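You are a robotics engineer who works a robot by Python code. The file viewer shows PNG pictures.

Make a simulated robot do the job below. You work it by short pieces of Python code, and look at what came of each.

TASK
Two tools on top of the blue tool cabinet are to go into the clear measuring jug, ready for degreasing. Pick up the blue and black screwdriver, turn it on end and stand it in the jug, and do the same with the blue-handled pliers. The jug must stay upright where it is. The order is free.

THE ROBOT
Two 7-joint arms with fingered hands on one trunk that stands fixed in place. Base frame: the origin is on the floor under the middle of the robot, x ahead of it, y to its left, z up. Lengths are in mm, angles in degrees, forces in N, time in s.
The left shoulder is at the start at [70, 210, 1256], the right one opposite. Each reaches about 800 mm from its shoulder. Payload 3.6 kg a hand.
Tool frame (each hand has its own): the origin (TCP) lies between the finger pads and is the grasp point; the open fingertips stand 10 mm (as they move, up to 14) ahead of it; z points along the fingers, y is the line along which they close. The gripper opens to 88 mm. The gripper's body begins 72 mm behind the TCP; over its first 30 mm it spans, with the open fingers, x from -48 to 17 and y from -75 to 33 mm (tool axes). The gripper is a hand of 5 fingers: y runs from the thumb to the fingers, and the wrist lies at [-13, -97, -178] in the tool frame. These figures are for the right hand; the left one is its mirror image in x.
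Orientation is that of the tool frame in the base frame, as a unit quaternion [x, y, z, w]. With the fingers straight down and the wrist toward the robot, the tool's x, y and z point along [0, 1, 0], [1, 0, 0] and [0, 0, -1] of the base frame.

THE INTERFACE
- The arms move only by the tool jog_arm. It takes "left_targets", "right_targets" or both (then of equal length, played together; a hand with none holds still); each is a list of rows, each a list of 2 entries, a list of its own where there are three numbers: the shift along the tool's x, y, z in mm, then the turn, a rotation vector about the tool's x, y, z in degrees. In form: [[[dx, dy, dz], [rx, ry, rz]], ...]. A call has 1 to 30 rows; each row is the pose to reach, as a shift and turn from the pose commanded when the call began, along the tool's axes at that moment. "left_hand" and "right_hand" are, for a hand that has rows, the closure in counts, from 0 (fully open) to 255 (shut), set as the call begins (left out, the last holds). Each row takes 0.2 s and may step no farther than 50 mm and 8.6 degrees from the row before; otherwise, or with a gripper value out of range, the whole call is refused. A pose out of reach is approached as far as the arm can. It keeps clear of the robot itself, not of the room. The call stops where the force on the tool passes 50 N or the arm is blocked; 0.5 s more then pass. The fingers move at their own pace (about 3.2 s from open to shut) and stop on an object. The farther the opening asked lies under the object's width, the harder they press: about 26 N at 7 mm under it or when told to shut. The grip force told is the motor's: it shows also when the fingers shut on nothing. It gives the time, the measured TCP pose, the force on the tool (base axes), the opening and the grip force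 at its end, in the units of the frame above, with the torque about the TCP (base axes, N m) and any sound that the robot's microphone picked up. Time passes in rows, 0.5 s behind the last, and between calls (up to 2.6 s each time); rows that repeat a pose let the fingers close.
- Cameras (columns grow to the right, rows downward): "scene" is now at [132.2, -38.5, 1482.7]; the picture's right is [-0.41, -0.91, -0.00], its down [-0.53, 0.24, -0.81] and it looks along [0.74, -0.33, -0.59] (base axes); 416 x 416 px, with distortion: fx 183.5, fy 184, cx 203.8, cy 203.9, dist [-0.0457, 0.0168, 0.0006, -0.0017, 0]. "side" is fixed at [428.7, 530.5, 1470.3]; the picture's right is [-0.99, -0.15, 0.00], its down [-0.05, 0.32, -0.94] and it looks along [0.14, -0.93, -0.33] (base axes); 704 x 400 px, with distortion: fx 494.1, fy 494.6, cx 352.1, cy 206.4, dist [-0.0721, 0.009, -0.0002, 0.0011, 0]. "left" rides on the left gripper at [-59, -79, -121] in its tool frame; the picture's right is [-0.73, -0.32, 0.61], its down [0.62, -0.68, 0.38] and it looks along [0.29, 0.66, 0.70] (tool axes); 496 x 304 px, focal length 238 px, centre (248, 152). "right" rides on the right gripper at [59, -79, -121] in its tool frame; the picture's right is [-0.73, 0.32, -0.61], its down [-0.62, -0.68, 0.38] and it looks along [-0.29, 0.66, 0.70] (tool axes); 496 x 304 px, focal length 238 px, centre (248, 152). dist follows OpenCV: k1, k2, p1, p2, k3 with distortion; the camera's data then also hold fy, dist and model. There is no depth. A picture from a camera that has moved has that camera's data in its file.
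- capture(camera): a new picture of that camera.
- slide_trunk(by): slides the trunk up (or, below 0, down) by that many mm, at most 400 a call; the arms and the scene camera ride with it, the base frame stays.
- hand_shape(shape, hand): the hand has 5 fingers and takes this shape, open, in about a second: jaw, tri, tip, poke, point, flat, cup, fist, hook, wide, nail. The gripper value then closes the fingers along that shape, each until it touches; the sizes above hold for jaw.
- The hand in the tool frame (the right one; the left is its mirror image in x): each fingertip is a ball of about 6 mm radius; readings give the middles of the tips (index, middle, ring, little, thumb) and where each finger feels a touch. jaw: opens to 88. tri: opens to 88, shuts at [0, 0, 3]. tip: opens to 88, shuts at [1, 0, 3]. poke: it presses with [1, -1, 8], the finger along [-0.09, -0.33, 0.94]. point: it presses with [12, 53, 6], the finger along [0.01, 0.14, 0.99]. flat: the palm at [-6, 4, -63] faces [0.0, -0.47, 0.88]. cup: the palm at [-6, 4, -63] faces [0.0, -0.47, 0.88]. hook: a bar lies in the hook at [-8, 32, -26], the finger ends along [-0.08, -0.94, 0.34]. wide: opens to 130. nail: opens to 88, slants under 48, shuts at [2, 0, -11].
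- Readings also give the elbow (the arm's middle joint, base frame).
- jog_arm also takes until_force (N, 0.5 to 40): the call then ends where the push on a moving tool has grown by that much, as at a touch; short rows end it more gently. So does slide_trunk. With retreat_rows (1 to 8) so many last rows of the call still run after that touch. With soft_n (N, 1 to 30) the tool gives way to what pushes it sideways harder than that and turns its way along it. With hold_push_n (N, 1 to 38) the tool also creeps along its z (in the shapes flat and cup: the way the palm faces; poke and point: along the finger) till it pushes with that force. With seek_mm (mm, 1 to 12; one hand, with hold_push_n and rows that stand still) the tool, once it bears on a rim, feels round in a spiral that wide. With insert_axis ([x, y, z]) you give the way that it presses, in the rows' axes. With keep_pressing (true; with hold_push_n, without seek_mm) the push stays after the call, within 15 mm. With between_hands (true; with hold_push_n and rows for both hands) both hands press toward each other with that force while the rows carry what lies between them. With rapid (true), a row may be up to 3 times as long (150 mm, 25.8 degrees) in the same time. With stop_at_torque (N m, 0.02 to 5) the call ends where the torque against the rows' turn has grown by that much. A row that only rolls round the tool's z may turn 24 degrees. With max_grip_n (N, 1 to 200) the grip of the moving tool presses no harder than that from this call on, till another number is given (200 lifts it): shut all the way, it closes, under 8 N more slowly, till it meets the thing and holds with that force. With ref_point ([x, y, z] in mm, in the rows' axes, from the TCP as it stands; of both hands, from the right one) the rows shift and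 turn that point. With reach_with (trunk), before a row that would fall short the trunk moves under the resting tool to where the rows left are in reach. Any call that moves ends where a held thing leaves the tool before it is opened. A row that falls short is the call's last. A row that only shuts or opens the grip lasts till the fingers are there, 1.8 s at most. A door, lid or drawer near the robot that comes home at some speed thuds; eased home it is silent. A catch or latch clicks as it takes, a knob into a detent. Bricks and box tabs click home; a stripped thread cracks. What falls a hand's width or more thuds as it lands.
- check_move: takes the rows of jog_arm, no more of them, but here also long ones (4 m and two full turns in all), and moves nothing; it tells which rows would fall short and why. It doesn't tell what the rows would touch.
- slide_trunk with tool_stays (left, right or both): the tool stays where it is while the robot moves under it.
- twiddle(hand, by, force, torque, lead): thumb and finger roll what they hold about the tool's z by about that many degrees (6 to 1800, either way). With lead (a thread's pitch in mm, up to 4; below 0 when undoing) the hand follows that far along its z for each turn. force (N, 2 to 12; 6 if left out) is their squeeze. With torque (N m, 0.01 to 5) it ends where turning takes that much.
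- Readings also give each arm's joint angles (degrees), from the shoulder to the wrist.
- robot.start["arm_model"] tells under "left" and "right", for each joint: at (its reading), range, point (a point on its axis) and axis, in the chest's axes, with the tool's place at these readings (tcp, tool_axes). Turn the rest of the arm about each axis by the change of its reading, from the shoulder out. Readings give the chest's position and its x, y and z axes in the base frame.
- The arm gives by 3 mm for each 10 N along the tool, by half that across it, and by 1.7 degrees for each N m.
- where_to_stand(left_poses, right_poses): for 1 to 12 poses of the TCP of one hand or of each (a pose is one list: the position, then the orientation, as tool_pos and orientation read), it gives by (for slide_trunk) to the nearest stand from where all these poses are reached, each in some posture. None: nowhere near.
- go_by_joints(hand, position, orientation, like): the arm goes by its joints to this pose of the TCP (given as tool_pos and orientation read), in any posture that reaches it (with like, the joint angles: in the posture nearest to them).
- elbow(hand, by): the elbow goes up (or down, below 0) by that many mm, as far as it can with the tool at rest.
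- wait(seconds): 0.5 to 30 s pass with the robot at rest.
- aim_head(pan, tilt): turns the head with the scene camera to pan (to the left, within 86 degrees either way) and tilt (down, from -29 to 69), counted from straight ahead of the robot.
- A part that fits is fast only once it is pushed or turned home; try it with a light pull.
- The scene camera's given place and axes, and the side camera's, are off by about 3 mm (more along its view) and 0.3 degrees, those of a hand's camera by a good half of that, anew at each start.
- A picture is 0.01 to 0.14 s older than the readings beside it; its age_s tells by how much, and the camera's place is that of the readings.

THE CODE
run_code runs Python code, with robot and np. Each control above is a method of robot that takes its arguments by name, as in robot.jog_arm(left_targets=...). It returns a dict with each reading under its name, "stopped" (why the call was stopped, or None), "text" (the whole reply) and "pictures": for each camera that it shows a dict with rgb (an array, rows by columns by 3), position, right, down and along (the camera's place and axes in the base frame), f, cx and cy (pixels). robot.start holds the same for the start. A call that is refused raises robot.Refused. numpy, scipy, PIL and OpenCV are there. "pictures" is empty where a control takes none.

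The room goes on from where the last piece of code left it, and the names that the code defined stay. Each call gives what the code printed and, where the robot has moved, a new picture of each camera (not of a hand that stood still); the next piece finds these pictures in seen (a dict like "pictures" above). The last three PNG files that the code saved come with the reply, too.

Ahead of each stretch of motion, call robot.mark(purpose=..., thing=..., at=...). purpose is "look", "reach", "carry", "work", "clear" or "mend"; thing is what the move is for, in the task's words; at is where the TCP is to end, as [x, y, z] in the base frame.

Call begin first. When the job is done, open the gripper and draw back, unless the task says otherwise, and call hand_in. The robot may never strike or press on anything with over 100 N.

Request:
begin()

```text
The code runs in /workdir/runs/start0.
time_s: 0.0
left_tool_pos: [410.6, -26.3, 1389.7]
left_orientation: [0.707, 0.707, 0.001, 0.0]
left_ft_force: [0.2, -0.7, 0.0]
left_wrist_torque: [-0.04, -0.01, 0.01]
left_grip_width: 87.7
left_grasp_force: 0.1
left_shape: jaw
left_fingertips: [[-4.2, 48.2, 2.5], [9.3, 49.7, 3.2], [22.7, 50.0, 0.2], [36.2, 47.8, -16.5], [-0.2, -50.0, 1.2]]
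left_joint angles: [155.3, 14.1, -106.1, 93.4, 117.2, -80.8, 73.2]
left_elbow: [206.6, 260.1, 1527.7]
right_tool_pos: [404.4, -400.8, 1327.7]
right_orientation: [0.709, 0.705, 0.001, 0.0]
right_ft_force: [0.5, 0.0, 0.9]
right_wrist_torque: [0.02, -0.02, 0.03]
right_grip_width: 87.6
right_grasp_force: 0.1
right_shape: jaw
right_fingertips: [[5.2, 49.5, 1.4], [-9.2, 50.2, 3.3], [-22.6, 49.9, -0.1], [-36.1, 48.1, -16.2], [0.4, -49.1, 0.2]]
right_joint angles: [19.5, 110.5, 14.3, 108.1, 107.4, -80.2, 22.4]
right_elbow: [57.8, -495.4, 1374.1]
trunk travel left (down, up): [-791.0, 149.0]
chest position: [1.5, -0.8, 1255.1]
chest axes: [[1.0, -0.0004, -0.0016], [0.0004, 1.0, 0.0015], [0.0016, -0.0015, 1.0]]
head pan, tilt: [-24.4, 35.7]
at 0 s; pictures: scene, right, left, side
```

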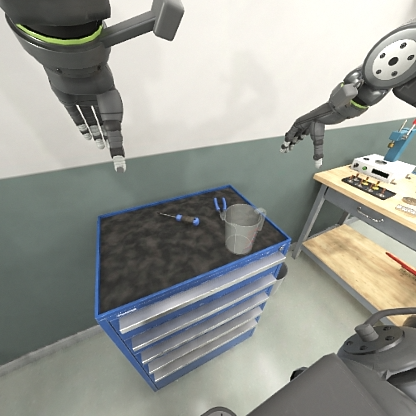

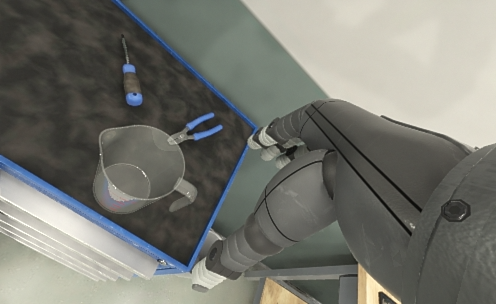

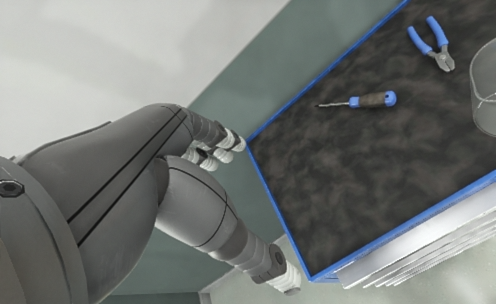

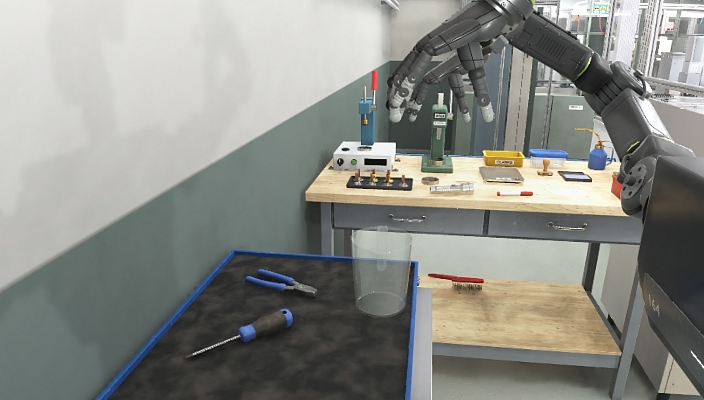

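```python
import cv2, json
from PIL import Image
S=robot.start
print(S.keys())
P=S['pictures']
for k,v in P.items():
    print(k,{a:b for a,b in v.items() if a!='rgb'})
print(S['arm_model'])
def crop(pic,box,s,name):
    x0,y0,x1,y1=box
    im=Image.fromarray(np.array(pic['rgb'],dtype=np.uint8)).crop(box).resize(((x1-x0)*s,(y1-y0)*s),Image.BICUBIC)
    im.save(name)
crop(P['side'],(170,210,450,390),4,'a.png')
crop(P['right'],(70,20,270,230),5,'b.png')
crop(P['left'],(296,0,496,150),5,'c.png')
```

```text
dict_keys(['stopped', 'text', 'time_s', 'left_tool_pos', 'left_orientation', 'left_ft_force', 'left_wrist_torque', 'left_grip_width', 'left_grasp_force', 'left_shape', 'left_fingertips', 'left_joint angles', 'left_elbow', 'right_tool_pos', 'right_orientation', 'right_ft_force', 'right_wrist_torque', 'right_grip_width', 'right_grasp_force', 'right_shape', 'right_fingertips', 'right_joint angles', 'right_elbow', 'trunk travel left (down, up)', 'chest position', 'chest axes', 'head pan, tilt', 'pictures', 'arm_model'])
scene {'position': array([ 132.2,  -38.5, 1482.7]), 'right': array([-4.136e-01, -9.105e-01, -7.000e-04]), 'down': array([-0.5328,  0.2426, -0.8107]), 'along': array([ 0.7383, -0.3349, -0.5854]), 'f': 183.5, 'cx': 203.8, 'cy': 203.9, 'fy': 184.0, 'dist': array([-0.0457,  0.0168,  0.0006, -0.0017,  0.    ]), 'model': 'radial', 'age_s': 0.037}
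right {'position': array([ 324.6, -342.5, 1447.9]), 'right': array([ 0.3202, -0.7286,  0.6054]), 'down': array([-0.6836, -0.6202, -0.385 ]), 'along': array([ 0.656 , -0.2906, -0.6966]), 'f': 238.0, 'cx': 248.0, 'cy': 152.0, 'age_s': 0.042}
left {'position': array([ 330.9,  -86. , 1509. ]), 'right': array([-0.3227, -0.7257, -0.6076]), 'down': array([-0.6824,  0.6232, -0.3819]), 'along': array([ 0.6558,  0.2914, -0.6964]), 'f': 238.0, 'cx': 248.0, 'cy': 152.0, 'age_s': 0.039}
side {'position': array([ 428.7,  530.5, 1470.3]), 'right': array([-0.9889, -0.1486,  0.    ]), 'down': array([-0.0487,  0.3238, -0.9449]), 'along': array([ 0.1404, -0.9344, -0.3275]), 'f': 494.1, 'cx': 352.1, 'cy': 206.4, 'fy': 494.6, 'dist': array([-0.0721,  0.009 , -0.0002,  0.0011,  0.    ]), 'model': 'radial', 'age_s': 0.039}
{'left': {'at': [155.33, 14.14, -106.06, 93.37, 117.17, -80.8, 73.18], 'range': [[-66.0, 170.0], [-23.0, 147.0], [-147.0, 147.0], [2.0, 144.0], [-164.0, 164.0], [-81.0, 81.0], [-172.0, 172.0]], 'point': [[68.0, 144.2, 0.0], [68.0, 212.2, -0.1], [105.1, 234.8, 81.1], [201.8, 260.4, 273.3], [244.4, 177.9, 303.5], [308.8, -9.1, 313.0], [342.0, -9.2, 269.2]], 'axis': [[0.0, -1.0, 0.0015], [-0.9094, 0.0006, 0.4159], [-0.4033, -0.2457, -0.8815], [0.8458, 0.2676, -0.4615], [-0.325, 0.9445, -0.0479], [-0.7626, -0.2917, -0.5774], [-0.6041, 0.0018, 0.7969]], 'slides': [False, False, False, False, False, False, False], 'tcp': [406.2, -22.1, 135.5], 'tool_axes': [[-0.0008, 1.0, -0.0029], [1.0, 0.0008, 0.0028], [0.0028, -0.0029, -1.0]]}, 'right': {'at': [19.55, 110.52, 14.33, 108.06, 107.43, -80.16, 22.39], 'range': [[-66.0, 170.0], [-23.0, 147.0], [-147.0, 147.0], [2.0, 144.0], [-164.0, 164.0], [-81.0, 81.0], [-172.0, 172.0]], 'point': [[68.0, -140.5, 0.5], [68.0, -208.4, 0.6], [57.1, -294.6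, 31.1], [56.1, -493.0, 118.1], [137.7, -483.3, 170.8], [302.1, -409.4, 252.8], [335.3, -409.5, 209.0]], 'axis': [[0.0, -1.0, 0.0015], [-0.9418, -0.0005, -0.3362], [-0.1178, -0.9361, 0.3315], [-0.5381, 0.3408, 0.7709], [0.83, 0.3734, 0.4143], [0.3011, -0.9253, 0.2307], [0.6045, -0.0019, -0.7966]], 'slides': [False, False, False, False, False, False, False], 'tcp': [399.6, -397.1, 75.3], 'tool_axes': [[0.0025, 1.0, -0.0005], [1.0, -0.0025, 0.0033], [0.0033, -0.0005, -1.0]]}}
at 0 s; pictures: a.png, b.png, c.png
```

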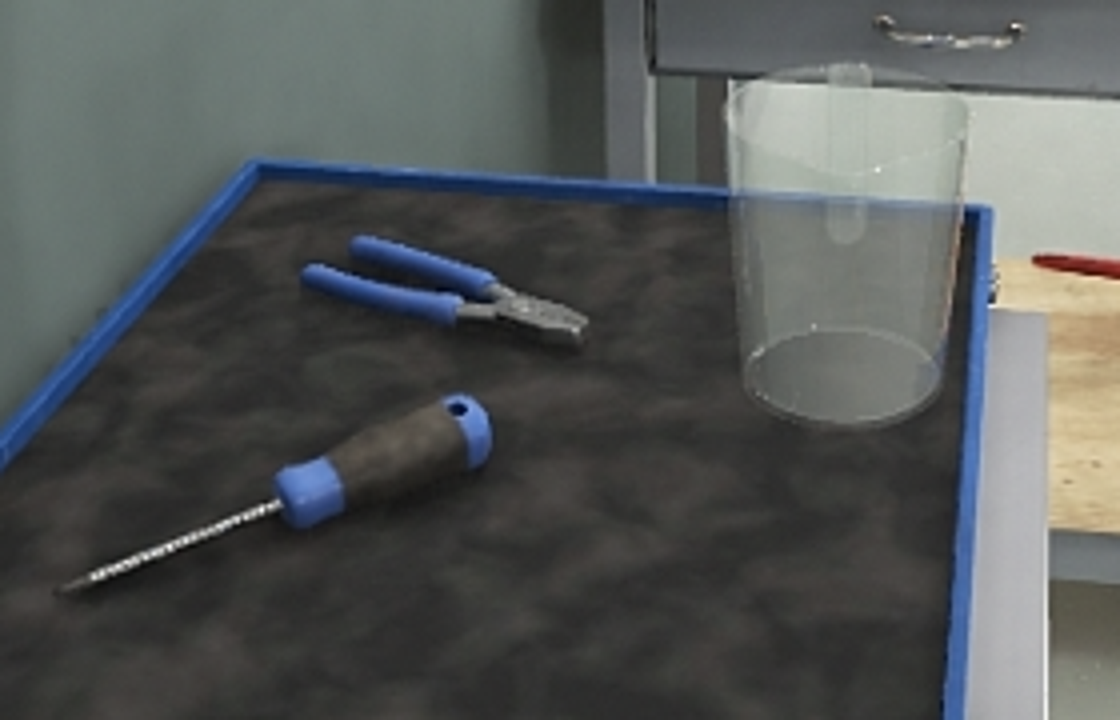

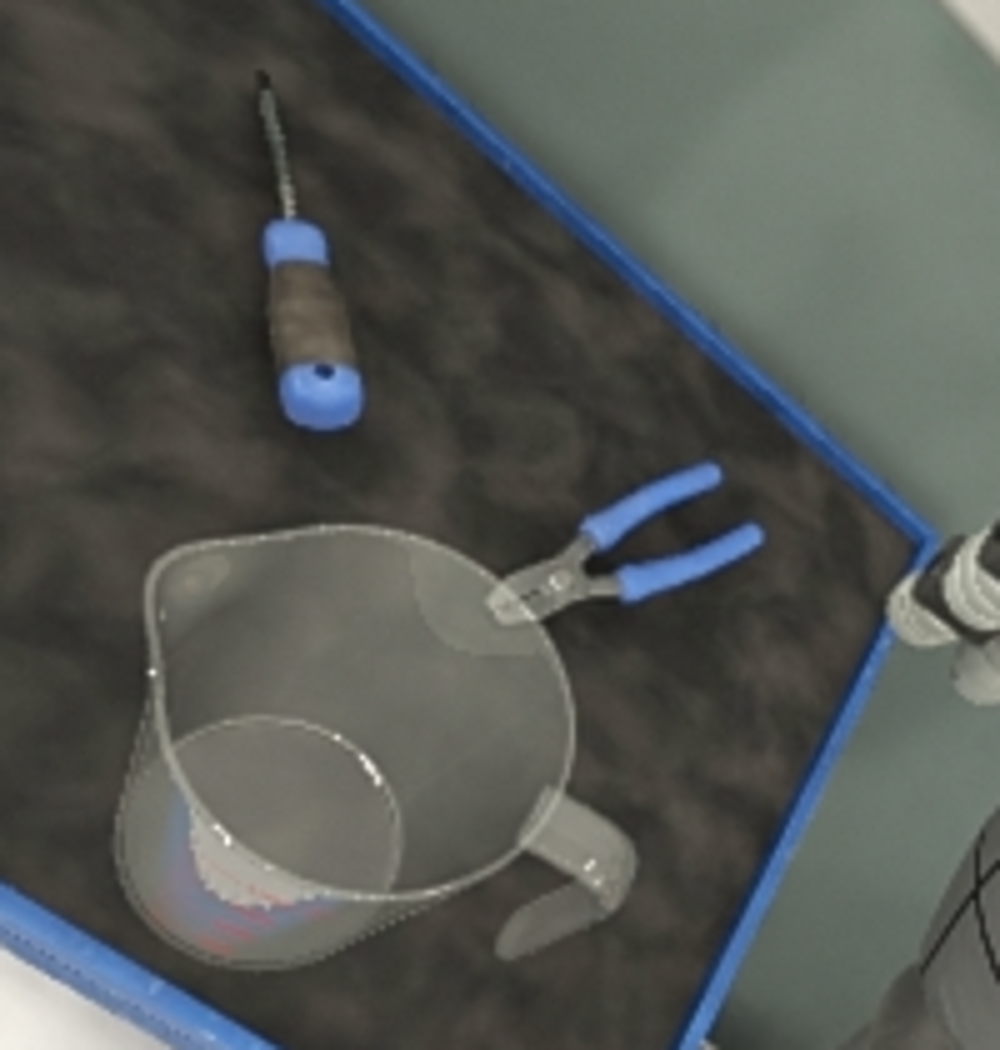

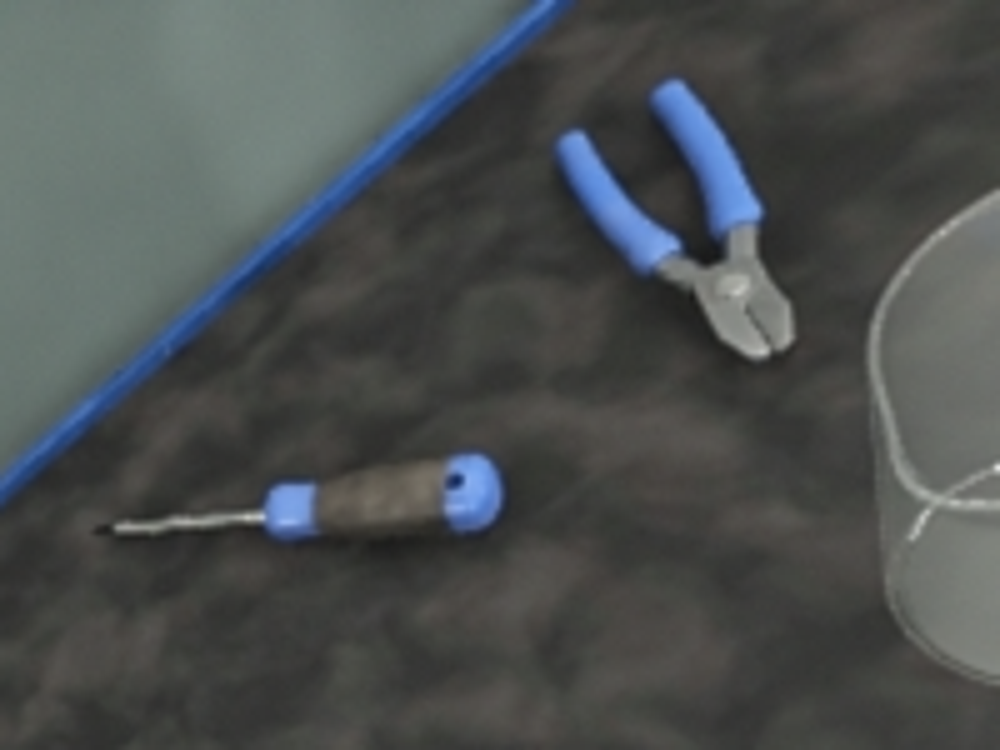

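```python
from scipy.spatial.transform import Rotation as Rot, Slerp
from scipy.optimize import least_squares
np.set_printoptions(precision=2,suppress=True,linewidth=160)
def Kd(p):
    K=np.array([[p['f'],0,p['cx']],[0,p.get('fy',p['f']),p['cy']],[0,0,1.]])
    return K,np.array(p.get('dist',np.zeros(5)),float)
def ray(p,uv):
    K,d=Kd(p)
    x,y=cv2.undistortPoints(np.array([[uv]],float),K,d)[0,0]
    v=x*p['right']+y*p['down']+p['along']
    return np.array(p['position'],float),v/np.linalg.norm(v)
def proj(p,X):
    K,d=Kd(p)
    X=np.atleast_2d(X)-p['position']
    C=np.stack([X@p['right'],X@p['down'],X@p['along']],1)
    return cv2.projectPoints(C,np.zeros(3),np.zeros(3),K,d)[0][:,0]
def tri(obs):
    A=np.zeros((3,3));b=np.zeros(3);rs=[]
    for p,uv in obs:
        o,v=ray(p,uv);M=np.eye(3)-np.outer(v,v);A+=M;b+=M@o;rs.append((M,o))
    X=np.linalg.solve(A,b)
    return X,np.array([np.linalg.norm(M@(X-o)) for M,o in rs])
def onz(p,uv,z):
    o,v=ray(p,uv);return o+v*(z-o[2])/v[2]
for off in (0,-.5):
  sd=lambda X,Y:(P['side'],(170+X/4+off,210+Y/4+off))
  rt=lambda X,Y:(P['right'],(70+X/5+off,20+Y/5+off))
  lf=lambda X,Y:(P['left'],(296+X/5+off,Y/5+off))
  pts={'sd tip':[sd(55,592),rt(261,70),lf(92,530)],
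   'sd hole':[sd(457,409),rt(324,372),lf(455,481)],
   'sd neck':[sd(281,505),rt(290,222),lf(268,517)],
   'pl hA end':[sd(305,272),rt(718,472),lf(568,135)],
   'pl hB end':[sd(353,244),rt(762,533),lf(665,86)],
   'pl hA beg':[sd(458,310),rt(590,538),lf(660,260)],
   'pl hB beg':[sd(492,287),rt(620,586),lf(738,224)],
   'pl pivot':[sd(522,305),rt(560,580),lf(733,286)],
   'pl tip':[sd(585,328),rt(493,611),lf(773,353)],
   'corner':[sd(252,160),rt(935,540)],
   'spout':[sd(875,172),rt(160,558),lf(905,490)],
  }
  print(off)
  for k,o in pts.items(): print(k,*tri(o))
crop(P['scene'],(140,170,300,280),7,'a.png')
```

```text
0
sd tip [ 810.04 -107.01  963.6 ] [0.23 0.99 1.14]
sd hole [ 670.45 -236.46  988.07] [0.34 0.61 0.43]
sd neck [ 735.09 -174.48  971.33] [1.13 2.26 1.48]
pl hA end [ 806.23 -401.68  963.95] [0.46 1.2  1.62]
pl hB end [ 792.04 -440.98  962.91] [0.56 0.19 0.64]
pl hA beg [ 709.5  -368.38  966.38] [0.85 0.89 1.74]
pl hB beg [ 697.57 -394.46  967.48] [0.7  1.47 2.17]
pl pivot [ 673.66 -369.57  971.18] [0.35 0.58 0.58]
pl tip [ 637.12 -354.56  969.22] [0.53 0.48 0.29]
corner [ 889.49 -538.19  963.55] [1.71 1.71]
spout [ 492.01 -271.33 1107.83] [9.   3.58 6.69]
-0.5
sd tip [ 810.19 -106.32  965.11] [0.35 2.12 2.19]
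sd hole [ 670.72 -235.67  989.5 ] [0.72 1.6  1.15]
sd neck [ 735.32 -173.75  972.79] [1.   1.53 1.42]
pl hA end [ 806.18 -400.19  965.77] [0.55 2.43 2.54]
pl hB end [ 792.   -439.38  964.76] [0.35 1.36 1.53]
pl hA beg [ 709.63 -367.13  968.09] [0.42 1.96 2.37]
pl hB beg [ 697.7  -393.13  969.22] [0.42 2.56 2.83]
pl pivot [ 673.84 -368.37  972.85] [0.87 1.61 1.29]
pl tip [ 637.37 -353.45  970.86] [0.35 0.74 0.95]
corner [ 889.   -535.53  965.34] [2.63 2.63]
spout [ 492.4  -270.83 1108.86] [8.5  2.96 6.78]
at 0 s; pictures: a.png
```

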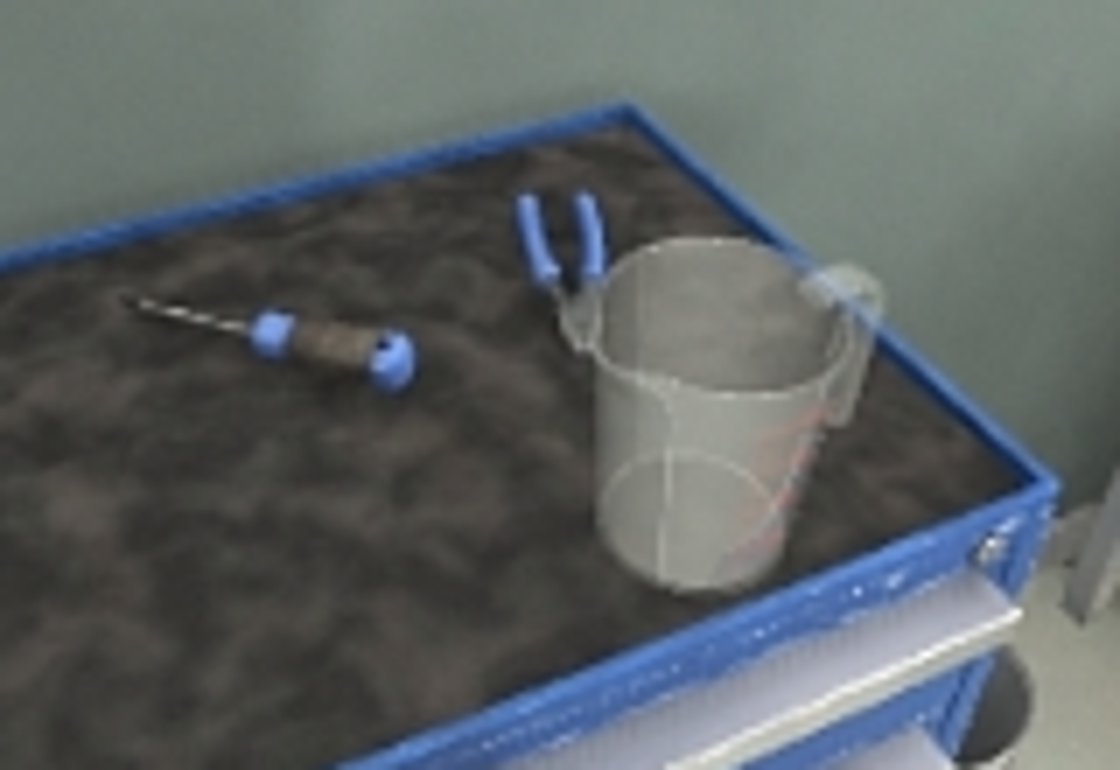

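```python
off=0
sd=lambda X,Y:(P['side'],(170+X/4+off,210+Y/4+off))
rt=lambda X,Y:(P['right'],(70+X/5+off,20+Y/5+off))
lf=lambda X,Y:(P['left'],(296+X/5+off,Y/5+off))
sc=lambda X,Y:(P['scene'],(140+X/7+off,170+Y/7+off))
rim=[rt(350,527),rt(430,545),rt(500,582),rt(555,650),rt(574,730),rt(560,800),rt(470,878),rt(380,897),rt(300,885),rt(225,835),rt(170,760),rt(155,690),
 lf(995,195),lf(920,250),lf(873,340),lf(885,430),
 sd(727,110),sd(970,112),sd(800,67),sd(900,68),sd(760,80),sd(950,90),
 sc(700,238),sc(620,265),sc(595,320),sc(740,396),sc(810,380),sc(846,330),sc(770,248)]
base=[rt(270,716),rt(340,735),rt(385,790),rt(401,840),rt(200,733),
 sd(743,378),sd(943,378),sd(840,328),sd(840,426),sd(780,340),sd(900,340),sd(780,412),
 sc(690,453),sc(630,470),sc(760,478),sc(600,520),lf(1000,468),lf(950,493),lf(915,535)]
def fitc(obs,x0):
    def r(x): return [np.linalg.norm(onz(p,uv,x[2])[:2]-x[:2])-x[3] for p,uv in obs]
    s=least_squares(r,x0);return s.x,np.array(s.fun)
print(fitc(rim,[490,-350,1110,65]))
print(fitc(base,[490,-350,960,55]))
for n,o in [('sd butt',[sd(490,428),rt(324,420),lf(503,492)]),('sd cap/grey',[sd(455,438),rt(318,380),lf(446,495)]),('collar/grey',[sd(334,486),rt(298,265),lf(317,508)]),('corner',[sd(252,160),rt(935,540),sc(627,103)]),('corner2',[sd(988,208),sc(1055,482),(P['right'],(190.5,270))])]:
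    print(n,*tri(o))
# widths
print('handle w',np.linalg.norm(onz(*lf(420,460),974)-onz(*lf(423,535),974)), np.linalg.norm(onz(*rt(272,340),974)-onz(*rt(352,330),974)))
print('collar w',np.linalg.norm(onz(*rt(264,248),971)-onz(*rt(328,240),971)), 'cap',np.linalg.norm(onz(*rt(279,398),974)-onz(*rt(364,388),974)))
for uv in [(555,148),(583,130),(590,215),(640,273),(680,245),(650,95),(683,80),(735,150),(762,215),(712,230),(695,285),(720,335),(755,358),(790,345),(793,310),(758,260)]:
    print(uv,onz(*lf(*uv),965))
print([onz(P['scene'],uv,963) for uv in [(98,217),(96,318)]])
```

```text
(array([ 501.59, -344.37, 1104.48,   58.61]), array([-0.23, -1.44, -0.27, -0.05,  0.  ,  0.87, -0.25,  0.55,  1.67,  0.74,  1.15,  1.54, -0.86, -0.04,  0.24,  4.97,  0.02, -0.94, -0.4 ,  1.29, -2.88,
       -2.75,  1.68, -2.7 , -1.09, -2.98, -2.21,  0.25,  4.13]))
(array([ 501.78, -347.57,  957.46,   49.62]), array([ 2.88,  1.77, -3.24, -3.3 ,  2.  ,  1.39,  0.68, -2.01, -0.21, -2.84, -2.73, -0.52,  5.32, -0.91,  7.74, -2.92, -1.07, -0.37, -1.67]))
sd butt [ 659.65 -248.43  973.01] [1.29 0.97 1.12]
sd cap/grey [ 673.61 -233.69  975.3 ] [2.21 0.58 2.04]
collar/grey [ 717.39 -191.99  972.73] [2.32 2.02 1.41]
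corner [ 889.61 -539.43  964.68] [1.31 3.05 3.1 ]
corner2 [ 435.51 -540.3   965.97] [2.26 2.63 1.32]
handle w 42.296804582653756 37.11677821931718
collar w 31.297199057369596 cap 38.221778252176776
(555, 148) [ 805.99 -394.61  965.  ]
(583, 130) [ 803.19 -407.5   965.  ]
(590, 215) [ 758.63 -373.85  965.  ]
(640, 273) [ 713.81 -361.07  965.  ]
(680, 245) [ 712.26 -379.15  965.  ]
(650, 95) [ 792.72 -433.97  965.  ]
(683, 80) [ 786.66 -445.59  965.  ]
(735, 150) [ 734.74 -425.24  965.  ]
(762, 215) [ 697.71 -404.61  965.  ]
(712, 230) [ 707.88 -390.52  965.  ]
(695, 285) [ 690.23 -366.98  965.  ]
(720, 335) [ 662.   -353.61  965.  ]
(755, 358) [ 642.76 -352.03  965.  ]
(790, 345) [ 637.82 -362.75  965.  ]
(793, 310) [ 650.28 -375.39  965.  ]
(758, 260) [ 680.5 -387.3  965. ]
[array([892.55, 133.73, 963.  ]), array([438.98, 134.  , 963.  ])]
at 0 s; pictures: none, as the robot has not moved
```

```python
AM=S['arm_model']['right']
q0=np.array(AM['at']);RNG=np.array(AM['range']);PT=np.array(AM['point']);AX=np.array(AM['axis']);AX/=np.linalg.norm(AX,axis=1)[:,None]
CH=np.array(S['chest position']);CA=np.array(S['chest axes']).T
def fk(q,dz=0):
    R=np.eye(3);t=np.zeros(3);pts=[]
    for i in range(7):
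        pts.append(R@PT[i]+t)
        Ri=Rot.from_rotvec(AX[i]*np.radians(q[i]-q0[i])).as_matrix()
        t=t+R@(PT[i]-Ri@PT[i]);R=R@Ri
    p=R@np.array(AM['tcp'])+t
    T=R@np.array(AM['tool_axes']).T
    c=CH+[0,0,dz]
    return CA@p+c,CA@T,np.array(pts)@CA.T+c
print(fk(q0))
def ik(p,R,qi,dz=0,w=0.02):
    def r(q):
        a,B,_=fk(q,dz)
        return np.r_[a-p,3*np.degrees(Rot.from_matrix(B@R.T).as_rotvec()),w*(q-qi)]
    s=least_squares(r,np.clip(qi,RNG[:,0]+1.1,RNG[:,1]-1.1),bounds=(RNG[:,0]+1,RNG[:,1]-1),max_nfev=60)
    return s.x,np.linalg.norm(s.fun[:6])
def Rg(head,lean,roll=0):
    # tool x heading 'head'; z down, leaning toward +x by 'lean'
    h=np.radians(head);x=np.array([np.cos(h),np.sin(h),0]);z=np.array([0,0,-1.]);y=np.cross(z,x)
    return np.c_[x,y,z]@Rot.from_euler('x',roll,degrees=True).as_matrix()@Rot.from_euler('y',lean,degrees=True).as_matrix()
def pose(p,R): return list(map(float,p))+list(map(float,Rot.from_matrix(R).as_quat()))
pg=np.array([672,-369,970.])
for head,lean in [(-22,0),(-22,10),(-22,15),(-22,20),(-22,25),(-12,5),(-12,10),(-12,15),(-2,5),(-2,10),(158,-10),(158,-15),(158,-20)]:
    r=robot.where_to_stand(right_poses=[pose(pg,Rg(head,lean))])
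    print(head,lean,r['text'][:200])
```

```text
(array([ 401.06, -398.17, 1329.16]), array([[ 0.,  1.,  0.],
       [ 1., -0.,  0.],
       [ 0.,  0., -1.]]), array([[  69.44, -141.33, 1255.28],
       [  69.42, -209.23, 1255.28],
       [  58.53, -295.47, 1285.67],
       [  57.59, -494.  , 1372.37],
       [ 139.28, -484.41, 1424.95],
       [ 303.84, -410.7 , 1506.8 ],
       [ 336.97, -410.75, 1462.95]]))
-22 0 by: None
-22 10 by: None
-22 15 by: None
-22 20 by: None
-22 25 by: -100.0
-12 5 by: None
-12 10 by: None
-12 15 by: -100.0
-2 5 by: None
-2 10 by: -100.0
158 -10 by: None
158 -15 by: None
158 -20 by: -100.0
at 0 s; pictures: scene, side
```

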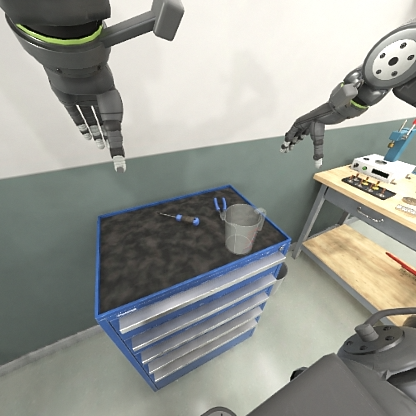

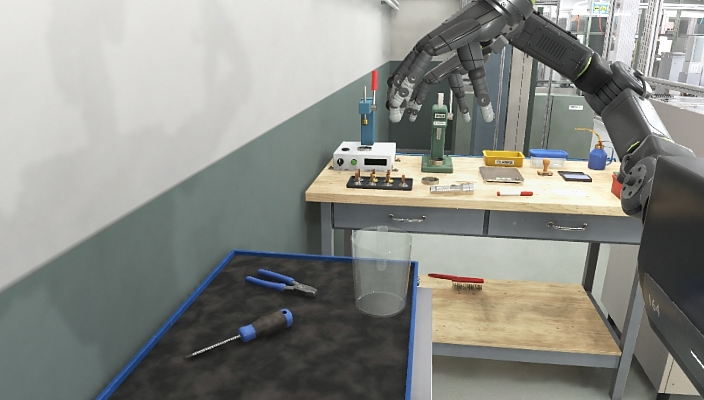

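```python
CH=np.array(S['chest position'])+(np.array(S['right_tool_pos'])-fk(q0)[0])
JC=np.array([501.6,-345.5]);ZT=957.;ZR=1104.5
rng=np.random.default_rng(0)
def sols(p,R,dz,n=14):
    out=[]
    for k in range(n):
        qi=q0 if k==0 else rng.uniform(RNG[:,0],RNG[:,1])
        q,e=ik(p,R,qi,dz,w=0.005)
        out.append((e,q))
    return out
for head,lean in [(-22,16),(-22,20),(-22,25),(-12,12),(-12,15),(-7,13),(-2,10),(158,-20)]:
  for dz in (-20,-60,-100):
    o=sols(pg,Rg(head,lean),dz,5)
    e,q=o[0]
    print(head,lean,dz,'err %.1f best %.1f'%(e,min(a for a,b in o)),q.round(0),'elbow',fk(q,dz)[2][3].round(0),'wrist',fk(q,dz)[2][5].round(0))
crop(P['side'],(370,0,704,220),3,'a.png')
crop(P['scene'],(0,0,416,200),3,'b.png')
```

```text
-22 16 -20 err 0.0 best 0.0 [  93.   16. -137.   34.   92.  -80.  137.] elbow [ 374. -277. 1227.] wrist [ 652. -256. 1137.]
-22 16 -60 err 57.9 best 0.0 [-65. 146.  37.  75.  86. -69. 152.] elbow [ 322. -369. 1284.] wrist [ 575. -292. 1159.]
-22 16 -100 err 47.5 best 0.0 [-65. 146.  42.  72.  85. -76. 149.] elbow [ 322. -367. 1246.] wrist [ 586. -284. 1151.]
-22 20 -20 err 0.0 best 0.0 [  94.   20. -132.   42.   83.  -80.  145.] elbow [ 369. -295. 1233.] wrist [ 641. -252. 1133.]
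-22 20 -60 err 0.0 best 0.0 [ 101.   19. -139.   46.   91.  -80.  144.] elbow [ 367. -295. 1228.] wrist [ 641. -252. 1133.]
-22 20 -100 err 43.2 best 0.0 [-65. 146.  42.  73.  82. -75. 153.] elbow [ 322. -367. 1246.] wrist [ 583. -279. 1146.]
-22 25 -20 err 0.0 best 0.0 [  94.   23. -128.   50.   75.  -80.  153.] elbow [ 364. -311. 1235.] wrist [ 628. -247. 1126.]
-22 25 -60 err 0.0 best 0.0 [ 101.   23. -135.   53.   82.  -80.  153.] elbow [ 362. -311. 1230.] wrist [ 628. -247. 1126.]
-22 25 -100 err 38.6 best 0.0 [-65. 146.  42.  75.  79. -75. 158.] elbow [ 322. -368. 1246.] wrist [ 578. -274. 1139.]
-12 12 -20 err 0.0 best 0.0 [  92.   21. -126.   41.   81.  -80.  130.] elbow [ 367. -302. 1229.] wrist [ 644. -264. 1141.]
-12 12 -60 err 51.4 best 0.0 [-65. 146.  36.  75.  85. -66. 142.] elbow [ 322. -369. 1284.] wrist [ 576. -295. 1159.]
-12 12 -100 err 40.9 best 0.0 [-65. 146.  42.  71.  85. -74. 138.] elbow [ 322. -367. 1246.] wrist [ 587. -288. 1152.]
-12 15 -20 err 0.0 best 0.0 [  92.   24. -123.   46.   75.  -80.  135.] elbow [ 363. -316. 1230.] wrist [ 635. -262. 1138.]
-12 15 -60 err 47.7 best 0.0 [-65. 146.  36.  76.  83. -66. 145.] elbow [ 322. -369. 1284.] wrist [ 573. -293. 1155.]
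-12 15 -100 err 36.8 best 0.0 [-65. 146.  42.  72.  83. -73. 141.] elbow [ 322. -367. 1246.] wrist [ 585. -285. 1148.]
-7 13 -20 err 0.0 best 0.0 [  92.   26. -119.   48.   71.  -80.  130.] elbow [ 359. -326. 1228.] wrist [ 632. -266. 1140.]
-7 13 -60 err 44.6 best 0.0 [-65. 146.  36.  75.  83. -64. 140.] elbow [ 322. -369. 1284.] wrist [ 574. -295. 1155.]
-7 13 -100 err 33.7 best 0.0 [-65. 146.  42.  72.  83. -72. 136.] elbow [ 322. -368. 1246.] wrist [ 586. -287. 1148.]
-2 10 -20 err 0.0 best 0.0 [  91.   27. -115.   48.   69.  -80.  123.] elbow [ 357. -330. 1225.] wrist [ 632. -271. 1143.]
-2 10 -60 err 43.3 best 0.0 [-65. 146.  35.  75.  84. -63. 134.] elbow [ 322. -370. 1284.] wrist [ 575. -297. 1157.]
-2 10 -100 err 32.5 best 0.0 [-65. 146.  41.  71.  83. -71. 129.] elbow [ 322. -368. 1246.] wrist [ 587. -290. 1150.]
158 -20 -20 err 0.0 best 0.0 [ 59.  37. -30.  46.  78. -72. -85.] elbow [ 304. -383. 1124.] wrist [ 590. -441. 1141.]
158 -20 -60 err 0.0 best 0.0 [ 62.  38. -31.  49.  77. -75. -81.] elbow [ 305. -390. 1098.] wrist [ 590. -441. 1141.]
158 -20 -100 err 0.0 best 0.0 [ 66.  39. -31.  50.  77. -79. -78.] elbow [ 309. -393. 1075.] wrist [ 590. -441. 1141.]
at 0 s; pictures: a.png, b.png
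```

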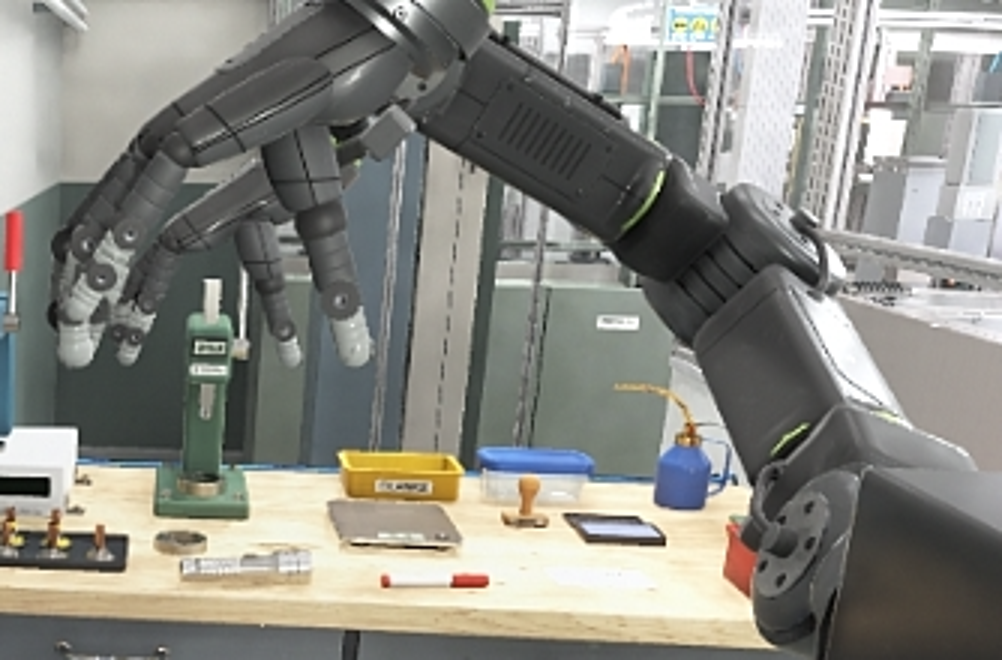

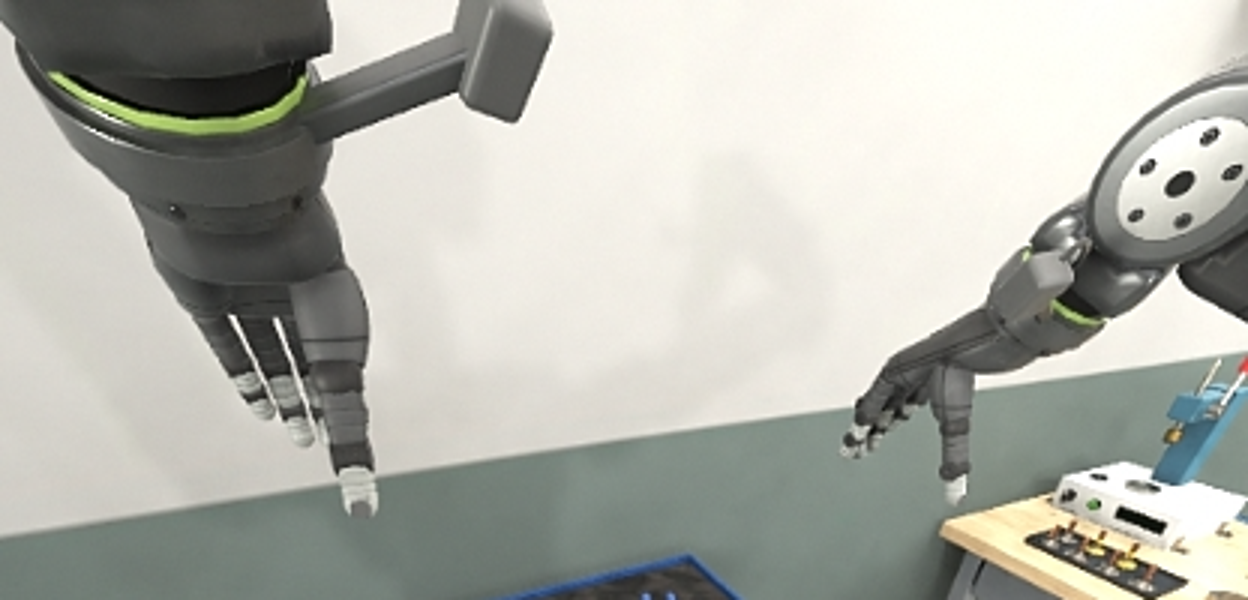

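```python
st=dict(S)
cmd={'p':np.array(S['right_tool_pos']),'R':Rot.from_quat(S['right_orientation']).as_matrix()}
def rows_of(poses):
    p0,R0=cmd['p'],cmd['R']
    return [[list(map(float,R0.T@(p-p0))),list(map(float,np.degrees(Rot.from_matrix(R0.T@R).as_rotvec())))] for p,R in poses]
for head,lean in [(-22,16),(-14,14),(-12,15)]:
    r=robot.check_move(right_targets=rows_of([(pg+[0,0,90],Rg(head,lean)),(pg,Rg(head,lean))]))
    print(head,lean,r['text'])
qi=np.array([92,21,-126,41,81,-80,130.])
for up in (0,40,80,120,160):
    q,e=ik(pg+[0,0,up],Rg(-14,14),qi);print(up,round(e,1),q.round(0),fk(q)[2][3].round(0))
def topview(p,z,x0,x1,y0,y1,s=5,grid=20):
    # picture: up = +x, left = +y
    xs=np.arange(x1,x0,-1/s);ys=np.arange(y1,y0,-1/s)
    X,Y=np.meshgrid(xs,ys,indexing='ij')
    uv=proj(p,np.c_[X.ravel(),Y.ravel(),np.full(X.size,z)]).reshape(*X.shape,2).astype(np.float32)-.5
    im=cv2.remap(np.array(p['rgb'],np.uint8),uv[...,0],uv[...,1],cv2.INTER_CUBIC)
    for x in range(int(np.ceil(x0/grid))*grid,int(x1),grid):
        for y in range(int(np.ceil(y0/grid))*grid,int(y1),grid):
            cv2.circle(im,(int((y1-y)*s),int((x1-x)*s)),2,(255,255,0),-1)
        cv2.putText(im,str(x),(2,int((x1-x)*s)+4),0,.4,(255,255,0))
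    for y in range(int(np.ceil(y0/grid))*grid,int(y1),grid): cv2.putText(im,str(y),(int((y1-y)*s)-18,12),0,.4,(255,255,0))
    return im
Image.fromarray(np.hstack([topview(P[c],968,620,820,-460,-330,4) for c in ('left','right','side')])).save('a.png')
```

```text
-22 16 right hand would fall short: row 1, 2 (row 1: joint 2, 6 at its end (1 is at the shoulder); short by 63.0 mm and 19.0 degrees; another posture of the arm reaches the last pose; with reach_with the robot looks for a place from which the rows are in reach)
right fingertips at the last pose, as now bent (base frame): [[657.0, -415.0, 971.0], [644.0, -411.0, 966.0], [631.0, -405.0, 965.0], [616.0, -397.0, 977.0], [689.0, -321.0, 970.0]]
-14 14 right hand would fall short: row 1, 2 (row 1: joint 1, 2, 6 at its end (1 is at the shoulder); short by 46.0 mm and 13.0 degrees; another posture of the arm reaches the last pose; with reach_with the robot looks for a place from which the rows are in reach)
right fingertips at the last pose, as now bent (base frame): [[663.0, -416.0, 971.0], [650.0, -414.0, 966.0], [636.0, -410.0, 966.0], [621.0, -404.0, 978.0], [682.0, -319.0, 970.0]]
-12 15 right hand would fall short: row 1, 2 (row 1: joint 1, 2, 6 at its end (1 is at the shoulder); short by 42.0 mm and 12.0 degrees; another posture of the arm reaches the last pose; with reach_with the robot looks for a place from which the rows are in reach)
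right fingertips at the last pose, as now bent (base frame): [[665.0, -416.0, 971.0], [652.0, -414.0, 966.0], [638.0, -412.0, 965.0], [622.0, -406.0, 977.0], [680.0, -318.0, 970.0]]
0 0.0 [  90.   21. -126.   39.   80.  -78.  134.] [ 368. -298. 1236.]
40 0.0 [  97.   22. -131.   44.   85.  -80.  133.] [ 366. -304. 1268.]
80 0.0 [ 103.   21. -139.   47.   92.  -80.  132.] [ 364. -302. 1301.]
120 0.0 [ 110.   19. -146.   47.  100.  -80.  129.] [ 360. -294. 1330.]
160 7.8 [ 115.   20. -146.   51.  100.  -80.  128.] [ 349. -303. 1356.]
at 0 s; pictures: scene, side, a.png
```

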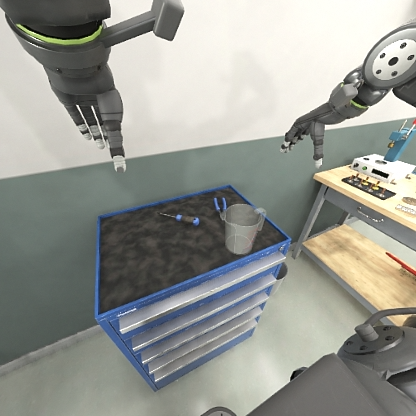

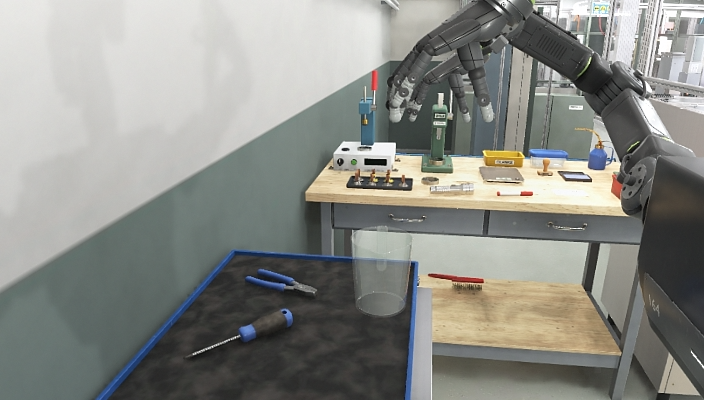

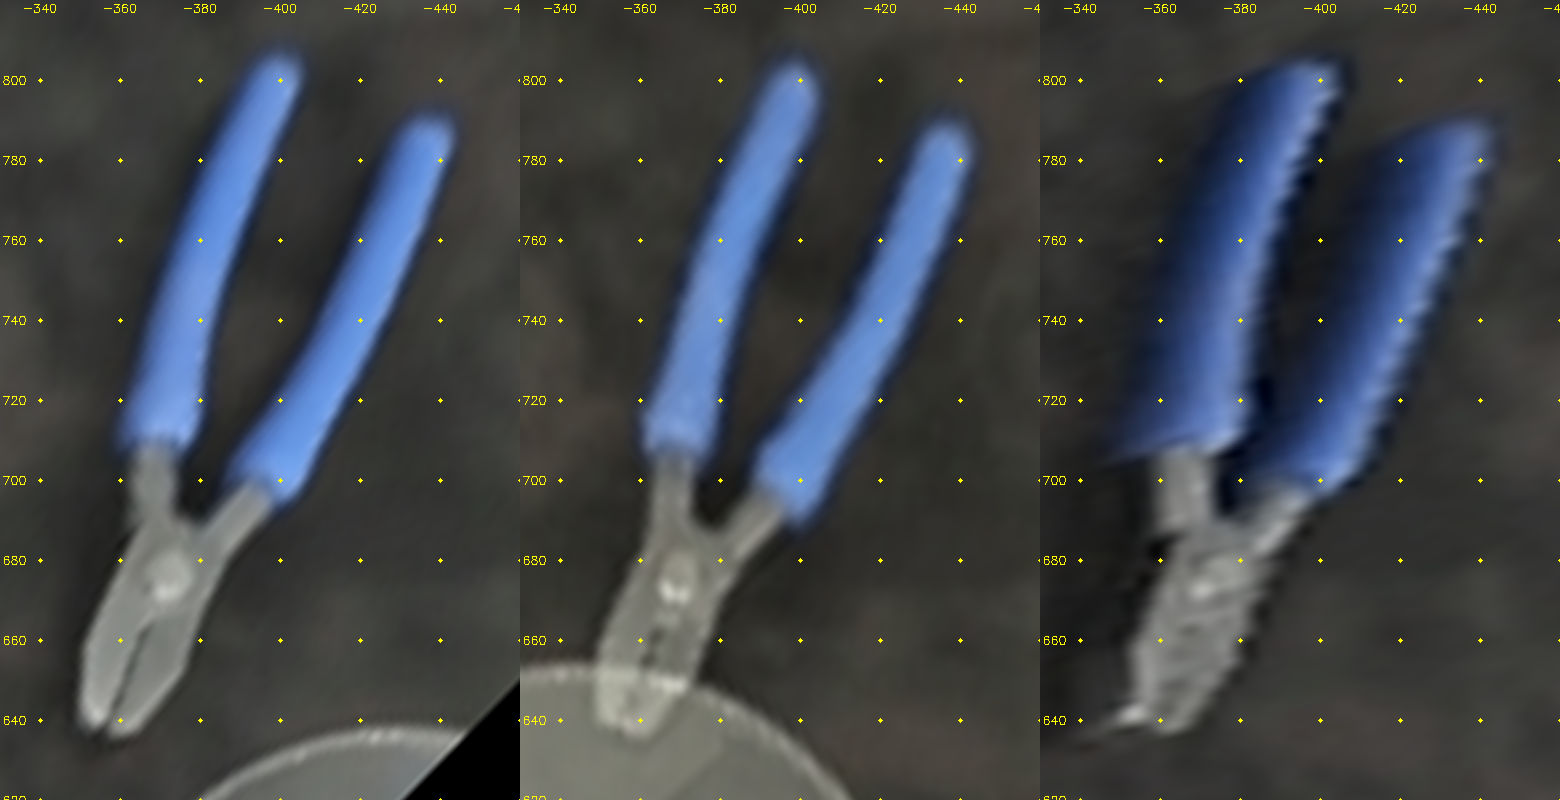

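```python
pg=np.array([672.4,-369.7,970.])
for p,R in [(pg+[-5,0,110],Rg(-14,15)),(np.array([645,-365,1160.]),Rg(-3,15))]:
    q,e=ik(p,R,np.array([95,35,-120,60,85,-75,125.]),w=0.01);print('end',round(e,1),q.round(0))
    for t in np.linspace(0,1,11):
        a,B,pts=fk(q0+(q-q0)*t);print(round(t,1),a.round(0),'elbow',pts[3].round(0),'wrist',pts[5].round(0))
# wall: paint line seen by two cameras
def plane_x(p,uv,x):
    o,v=ray(p,uv);return o+v*(x-o[0])/v[0]
for x in (900,930,960,1000):
    print(x,plane_x(P['side'],(0,290),x),plane_x(P['side'],(380,62),x),plane_x(P['scene'],(200,147.5),x),plane_x(P['right'],(237,0),x),plane_x(P['scene'],(0,375),x))
```

```text
end 0.0 [ 109.   21. -143.   52.   95.  -80.  133.]
0.0 [ 404. -401. 1328.] elbow [  61. -497. 1371.] wrist [ 307. -413. 1505.]
0.1 [ 421. -436. 1271.] elbow [  69. -512. 1321.] wrist [ 331. -481. 1448.]
0.2 [ 444. -444. 1205.] elbow [  91. -519. 1275.] wrist [ 365. -517. 1377.]
0.3 [ 473. -425. 1139.] elbow [ 125. -515. 1238.] wrist [ 410. -521. 1306.]
0.4 [ 501. -388. 1078.] elbow [ 167. -502. 1212.] wrist [ 458. -496. 1244.]
0.5 [ 524. -343. 1027.] elbow [ 213. -481. 1201.] wrist [ 504. -451. 1197.]
0.6 [ 543. -306.  988.] elbow [ 257. -453. 1204.] wrist [ 543. -398. 1169.]
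0.7 [ 563. -289.  964.] elbow [ 297. -421. 1221.] wrist [ 573. -347. 1158.]
0.8 [ 589. -297.  964.] elbow [ 328. -384. 1249.] wrist [ 598. -307. 1166.]
0.9 [ 626. -328.  998.] elbow [ 348. -346. 1286.] wrist [ 618. -279. 1195.]
1.0 [ 667. -370. 1080.] elbow [ 356. -307. 1328.] wrist [ 634. -262. 1248.]
end 0.0 [ 124.   28. -142.   68.   92.  -80.  127.]
0.0 [ 404. -401. 1328.] elbow [  61. -497. 1371.] wrist [ 307. -413. 1505.]
0.1 [ 417. -431. 1279.] elbow [  65. -512. 1324.] wrist [ 324. -472. 1455.]
0.2 [ 438. -435. 1225.] elbow [  85. -518. 1282.] wrist [ 354. -502. 1397.]
0.3 [ 467. -414. 1173.] elbow [ 118. -517. 1249.] wrist [ 395. -503. 1341.]
0.4 [ 497. -377. 1128.] elbow [ 158. -507. 1229.] wrist [ 442. -477. 1295.]
0.5 [ 525. -333. 1093.] elbow [ 203. -490. 1225.] wrist [ 487. -433. 1265.]
0.6 [ 548. -295. 1067.] elbow [ 245. -467. 1236.] wrist [ 525. -381. 1249.]
0.7 [ 569. -275. 1053.] elbow [ 281. -439. 1261.] wrist [ 553. -332. 1247.]
0.8 [ 592. -281. 1057.] elbow [ 306. -408. 1298.] wrist [ 572. -293. 1258.]
0.9 [ 620. -313. 1088.] elbow [ 318. -375. 1342.] wrist [ 585. -271. 1284.]
1.0 [ 645. -365. 1160.] elbow [ 316. -341. 1391.] wrist [ 592. -265. 1328.]
900 [ 900.    113.71 1201.73] [  900.   -4429.84  1231.6 ] [ 900.   -367.92 1199.73] [ 900.   -268.2  1192.34] [900.   966.97   4.39]
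930 [ 930.     87.18 1184.64] [  930.   -4745.58  1216.41] [ 930.   -380.79 1188.67] [ 930.   -264.33 1179.01] [ 930.   1006.25  -53.37]
960 [ 960.     60.65 1167.54] [  960.   -5061.32  1201.22] [ 960.   -393.66 1177.62] [ 960.   -260.45 1165.69] [ 960.   1045.54 -111.13]
1000 [1000.     25.28 1144.75] [ 1000.   -5482.32  1180.96] [1000.   -410.82 1162.87] [1000.   -255.29 1147.92] [1000.   1097.92 -188.14]
at 0 s; pictures: none, as the robot has not moved
```

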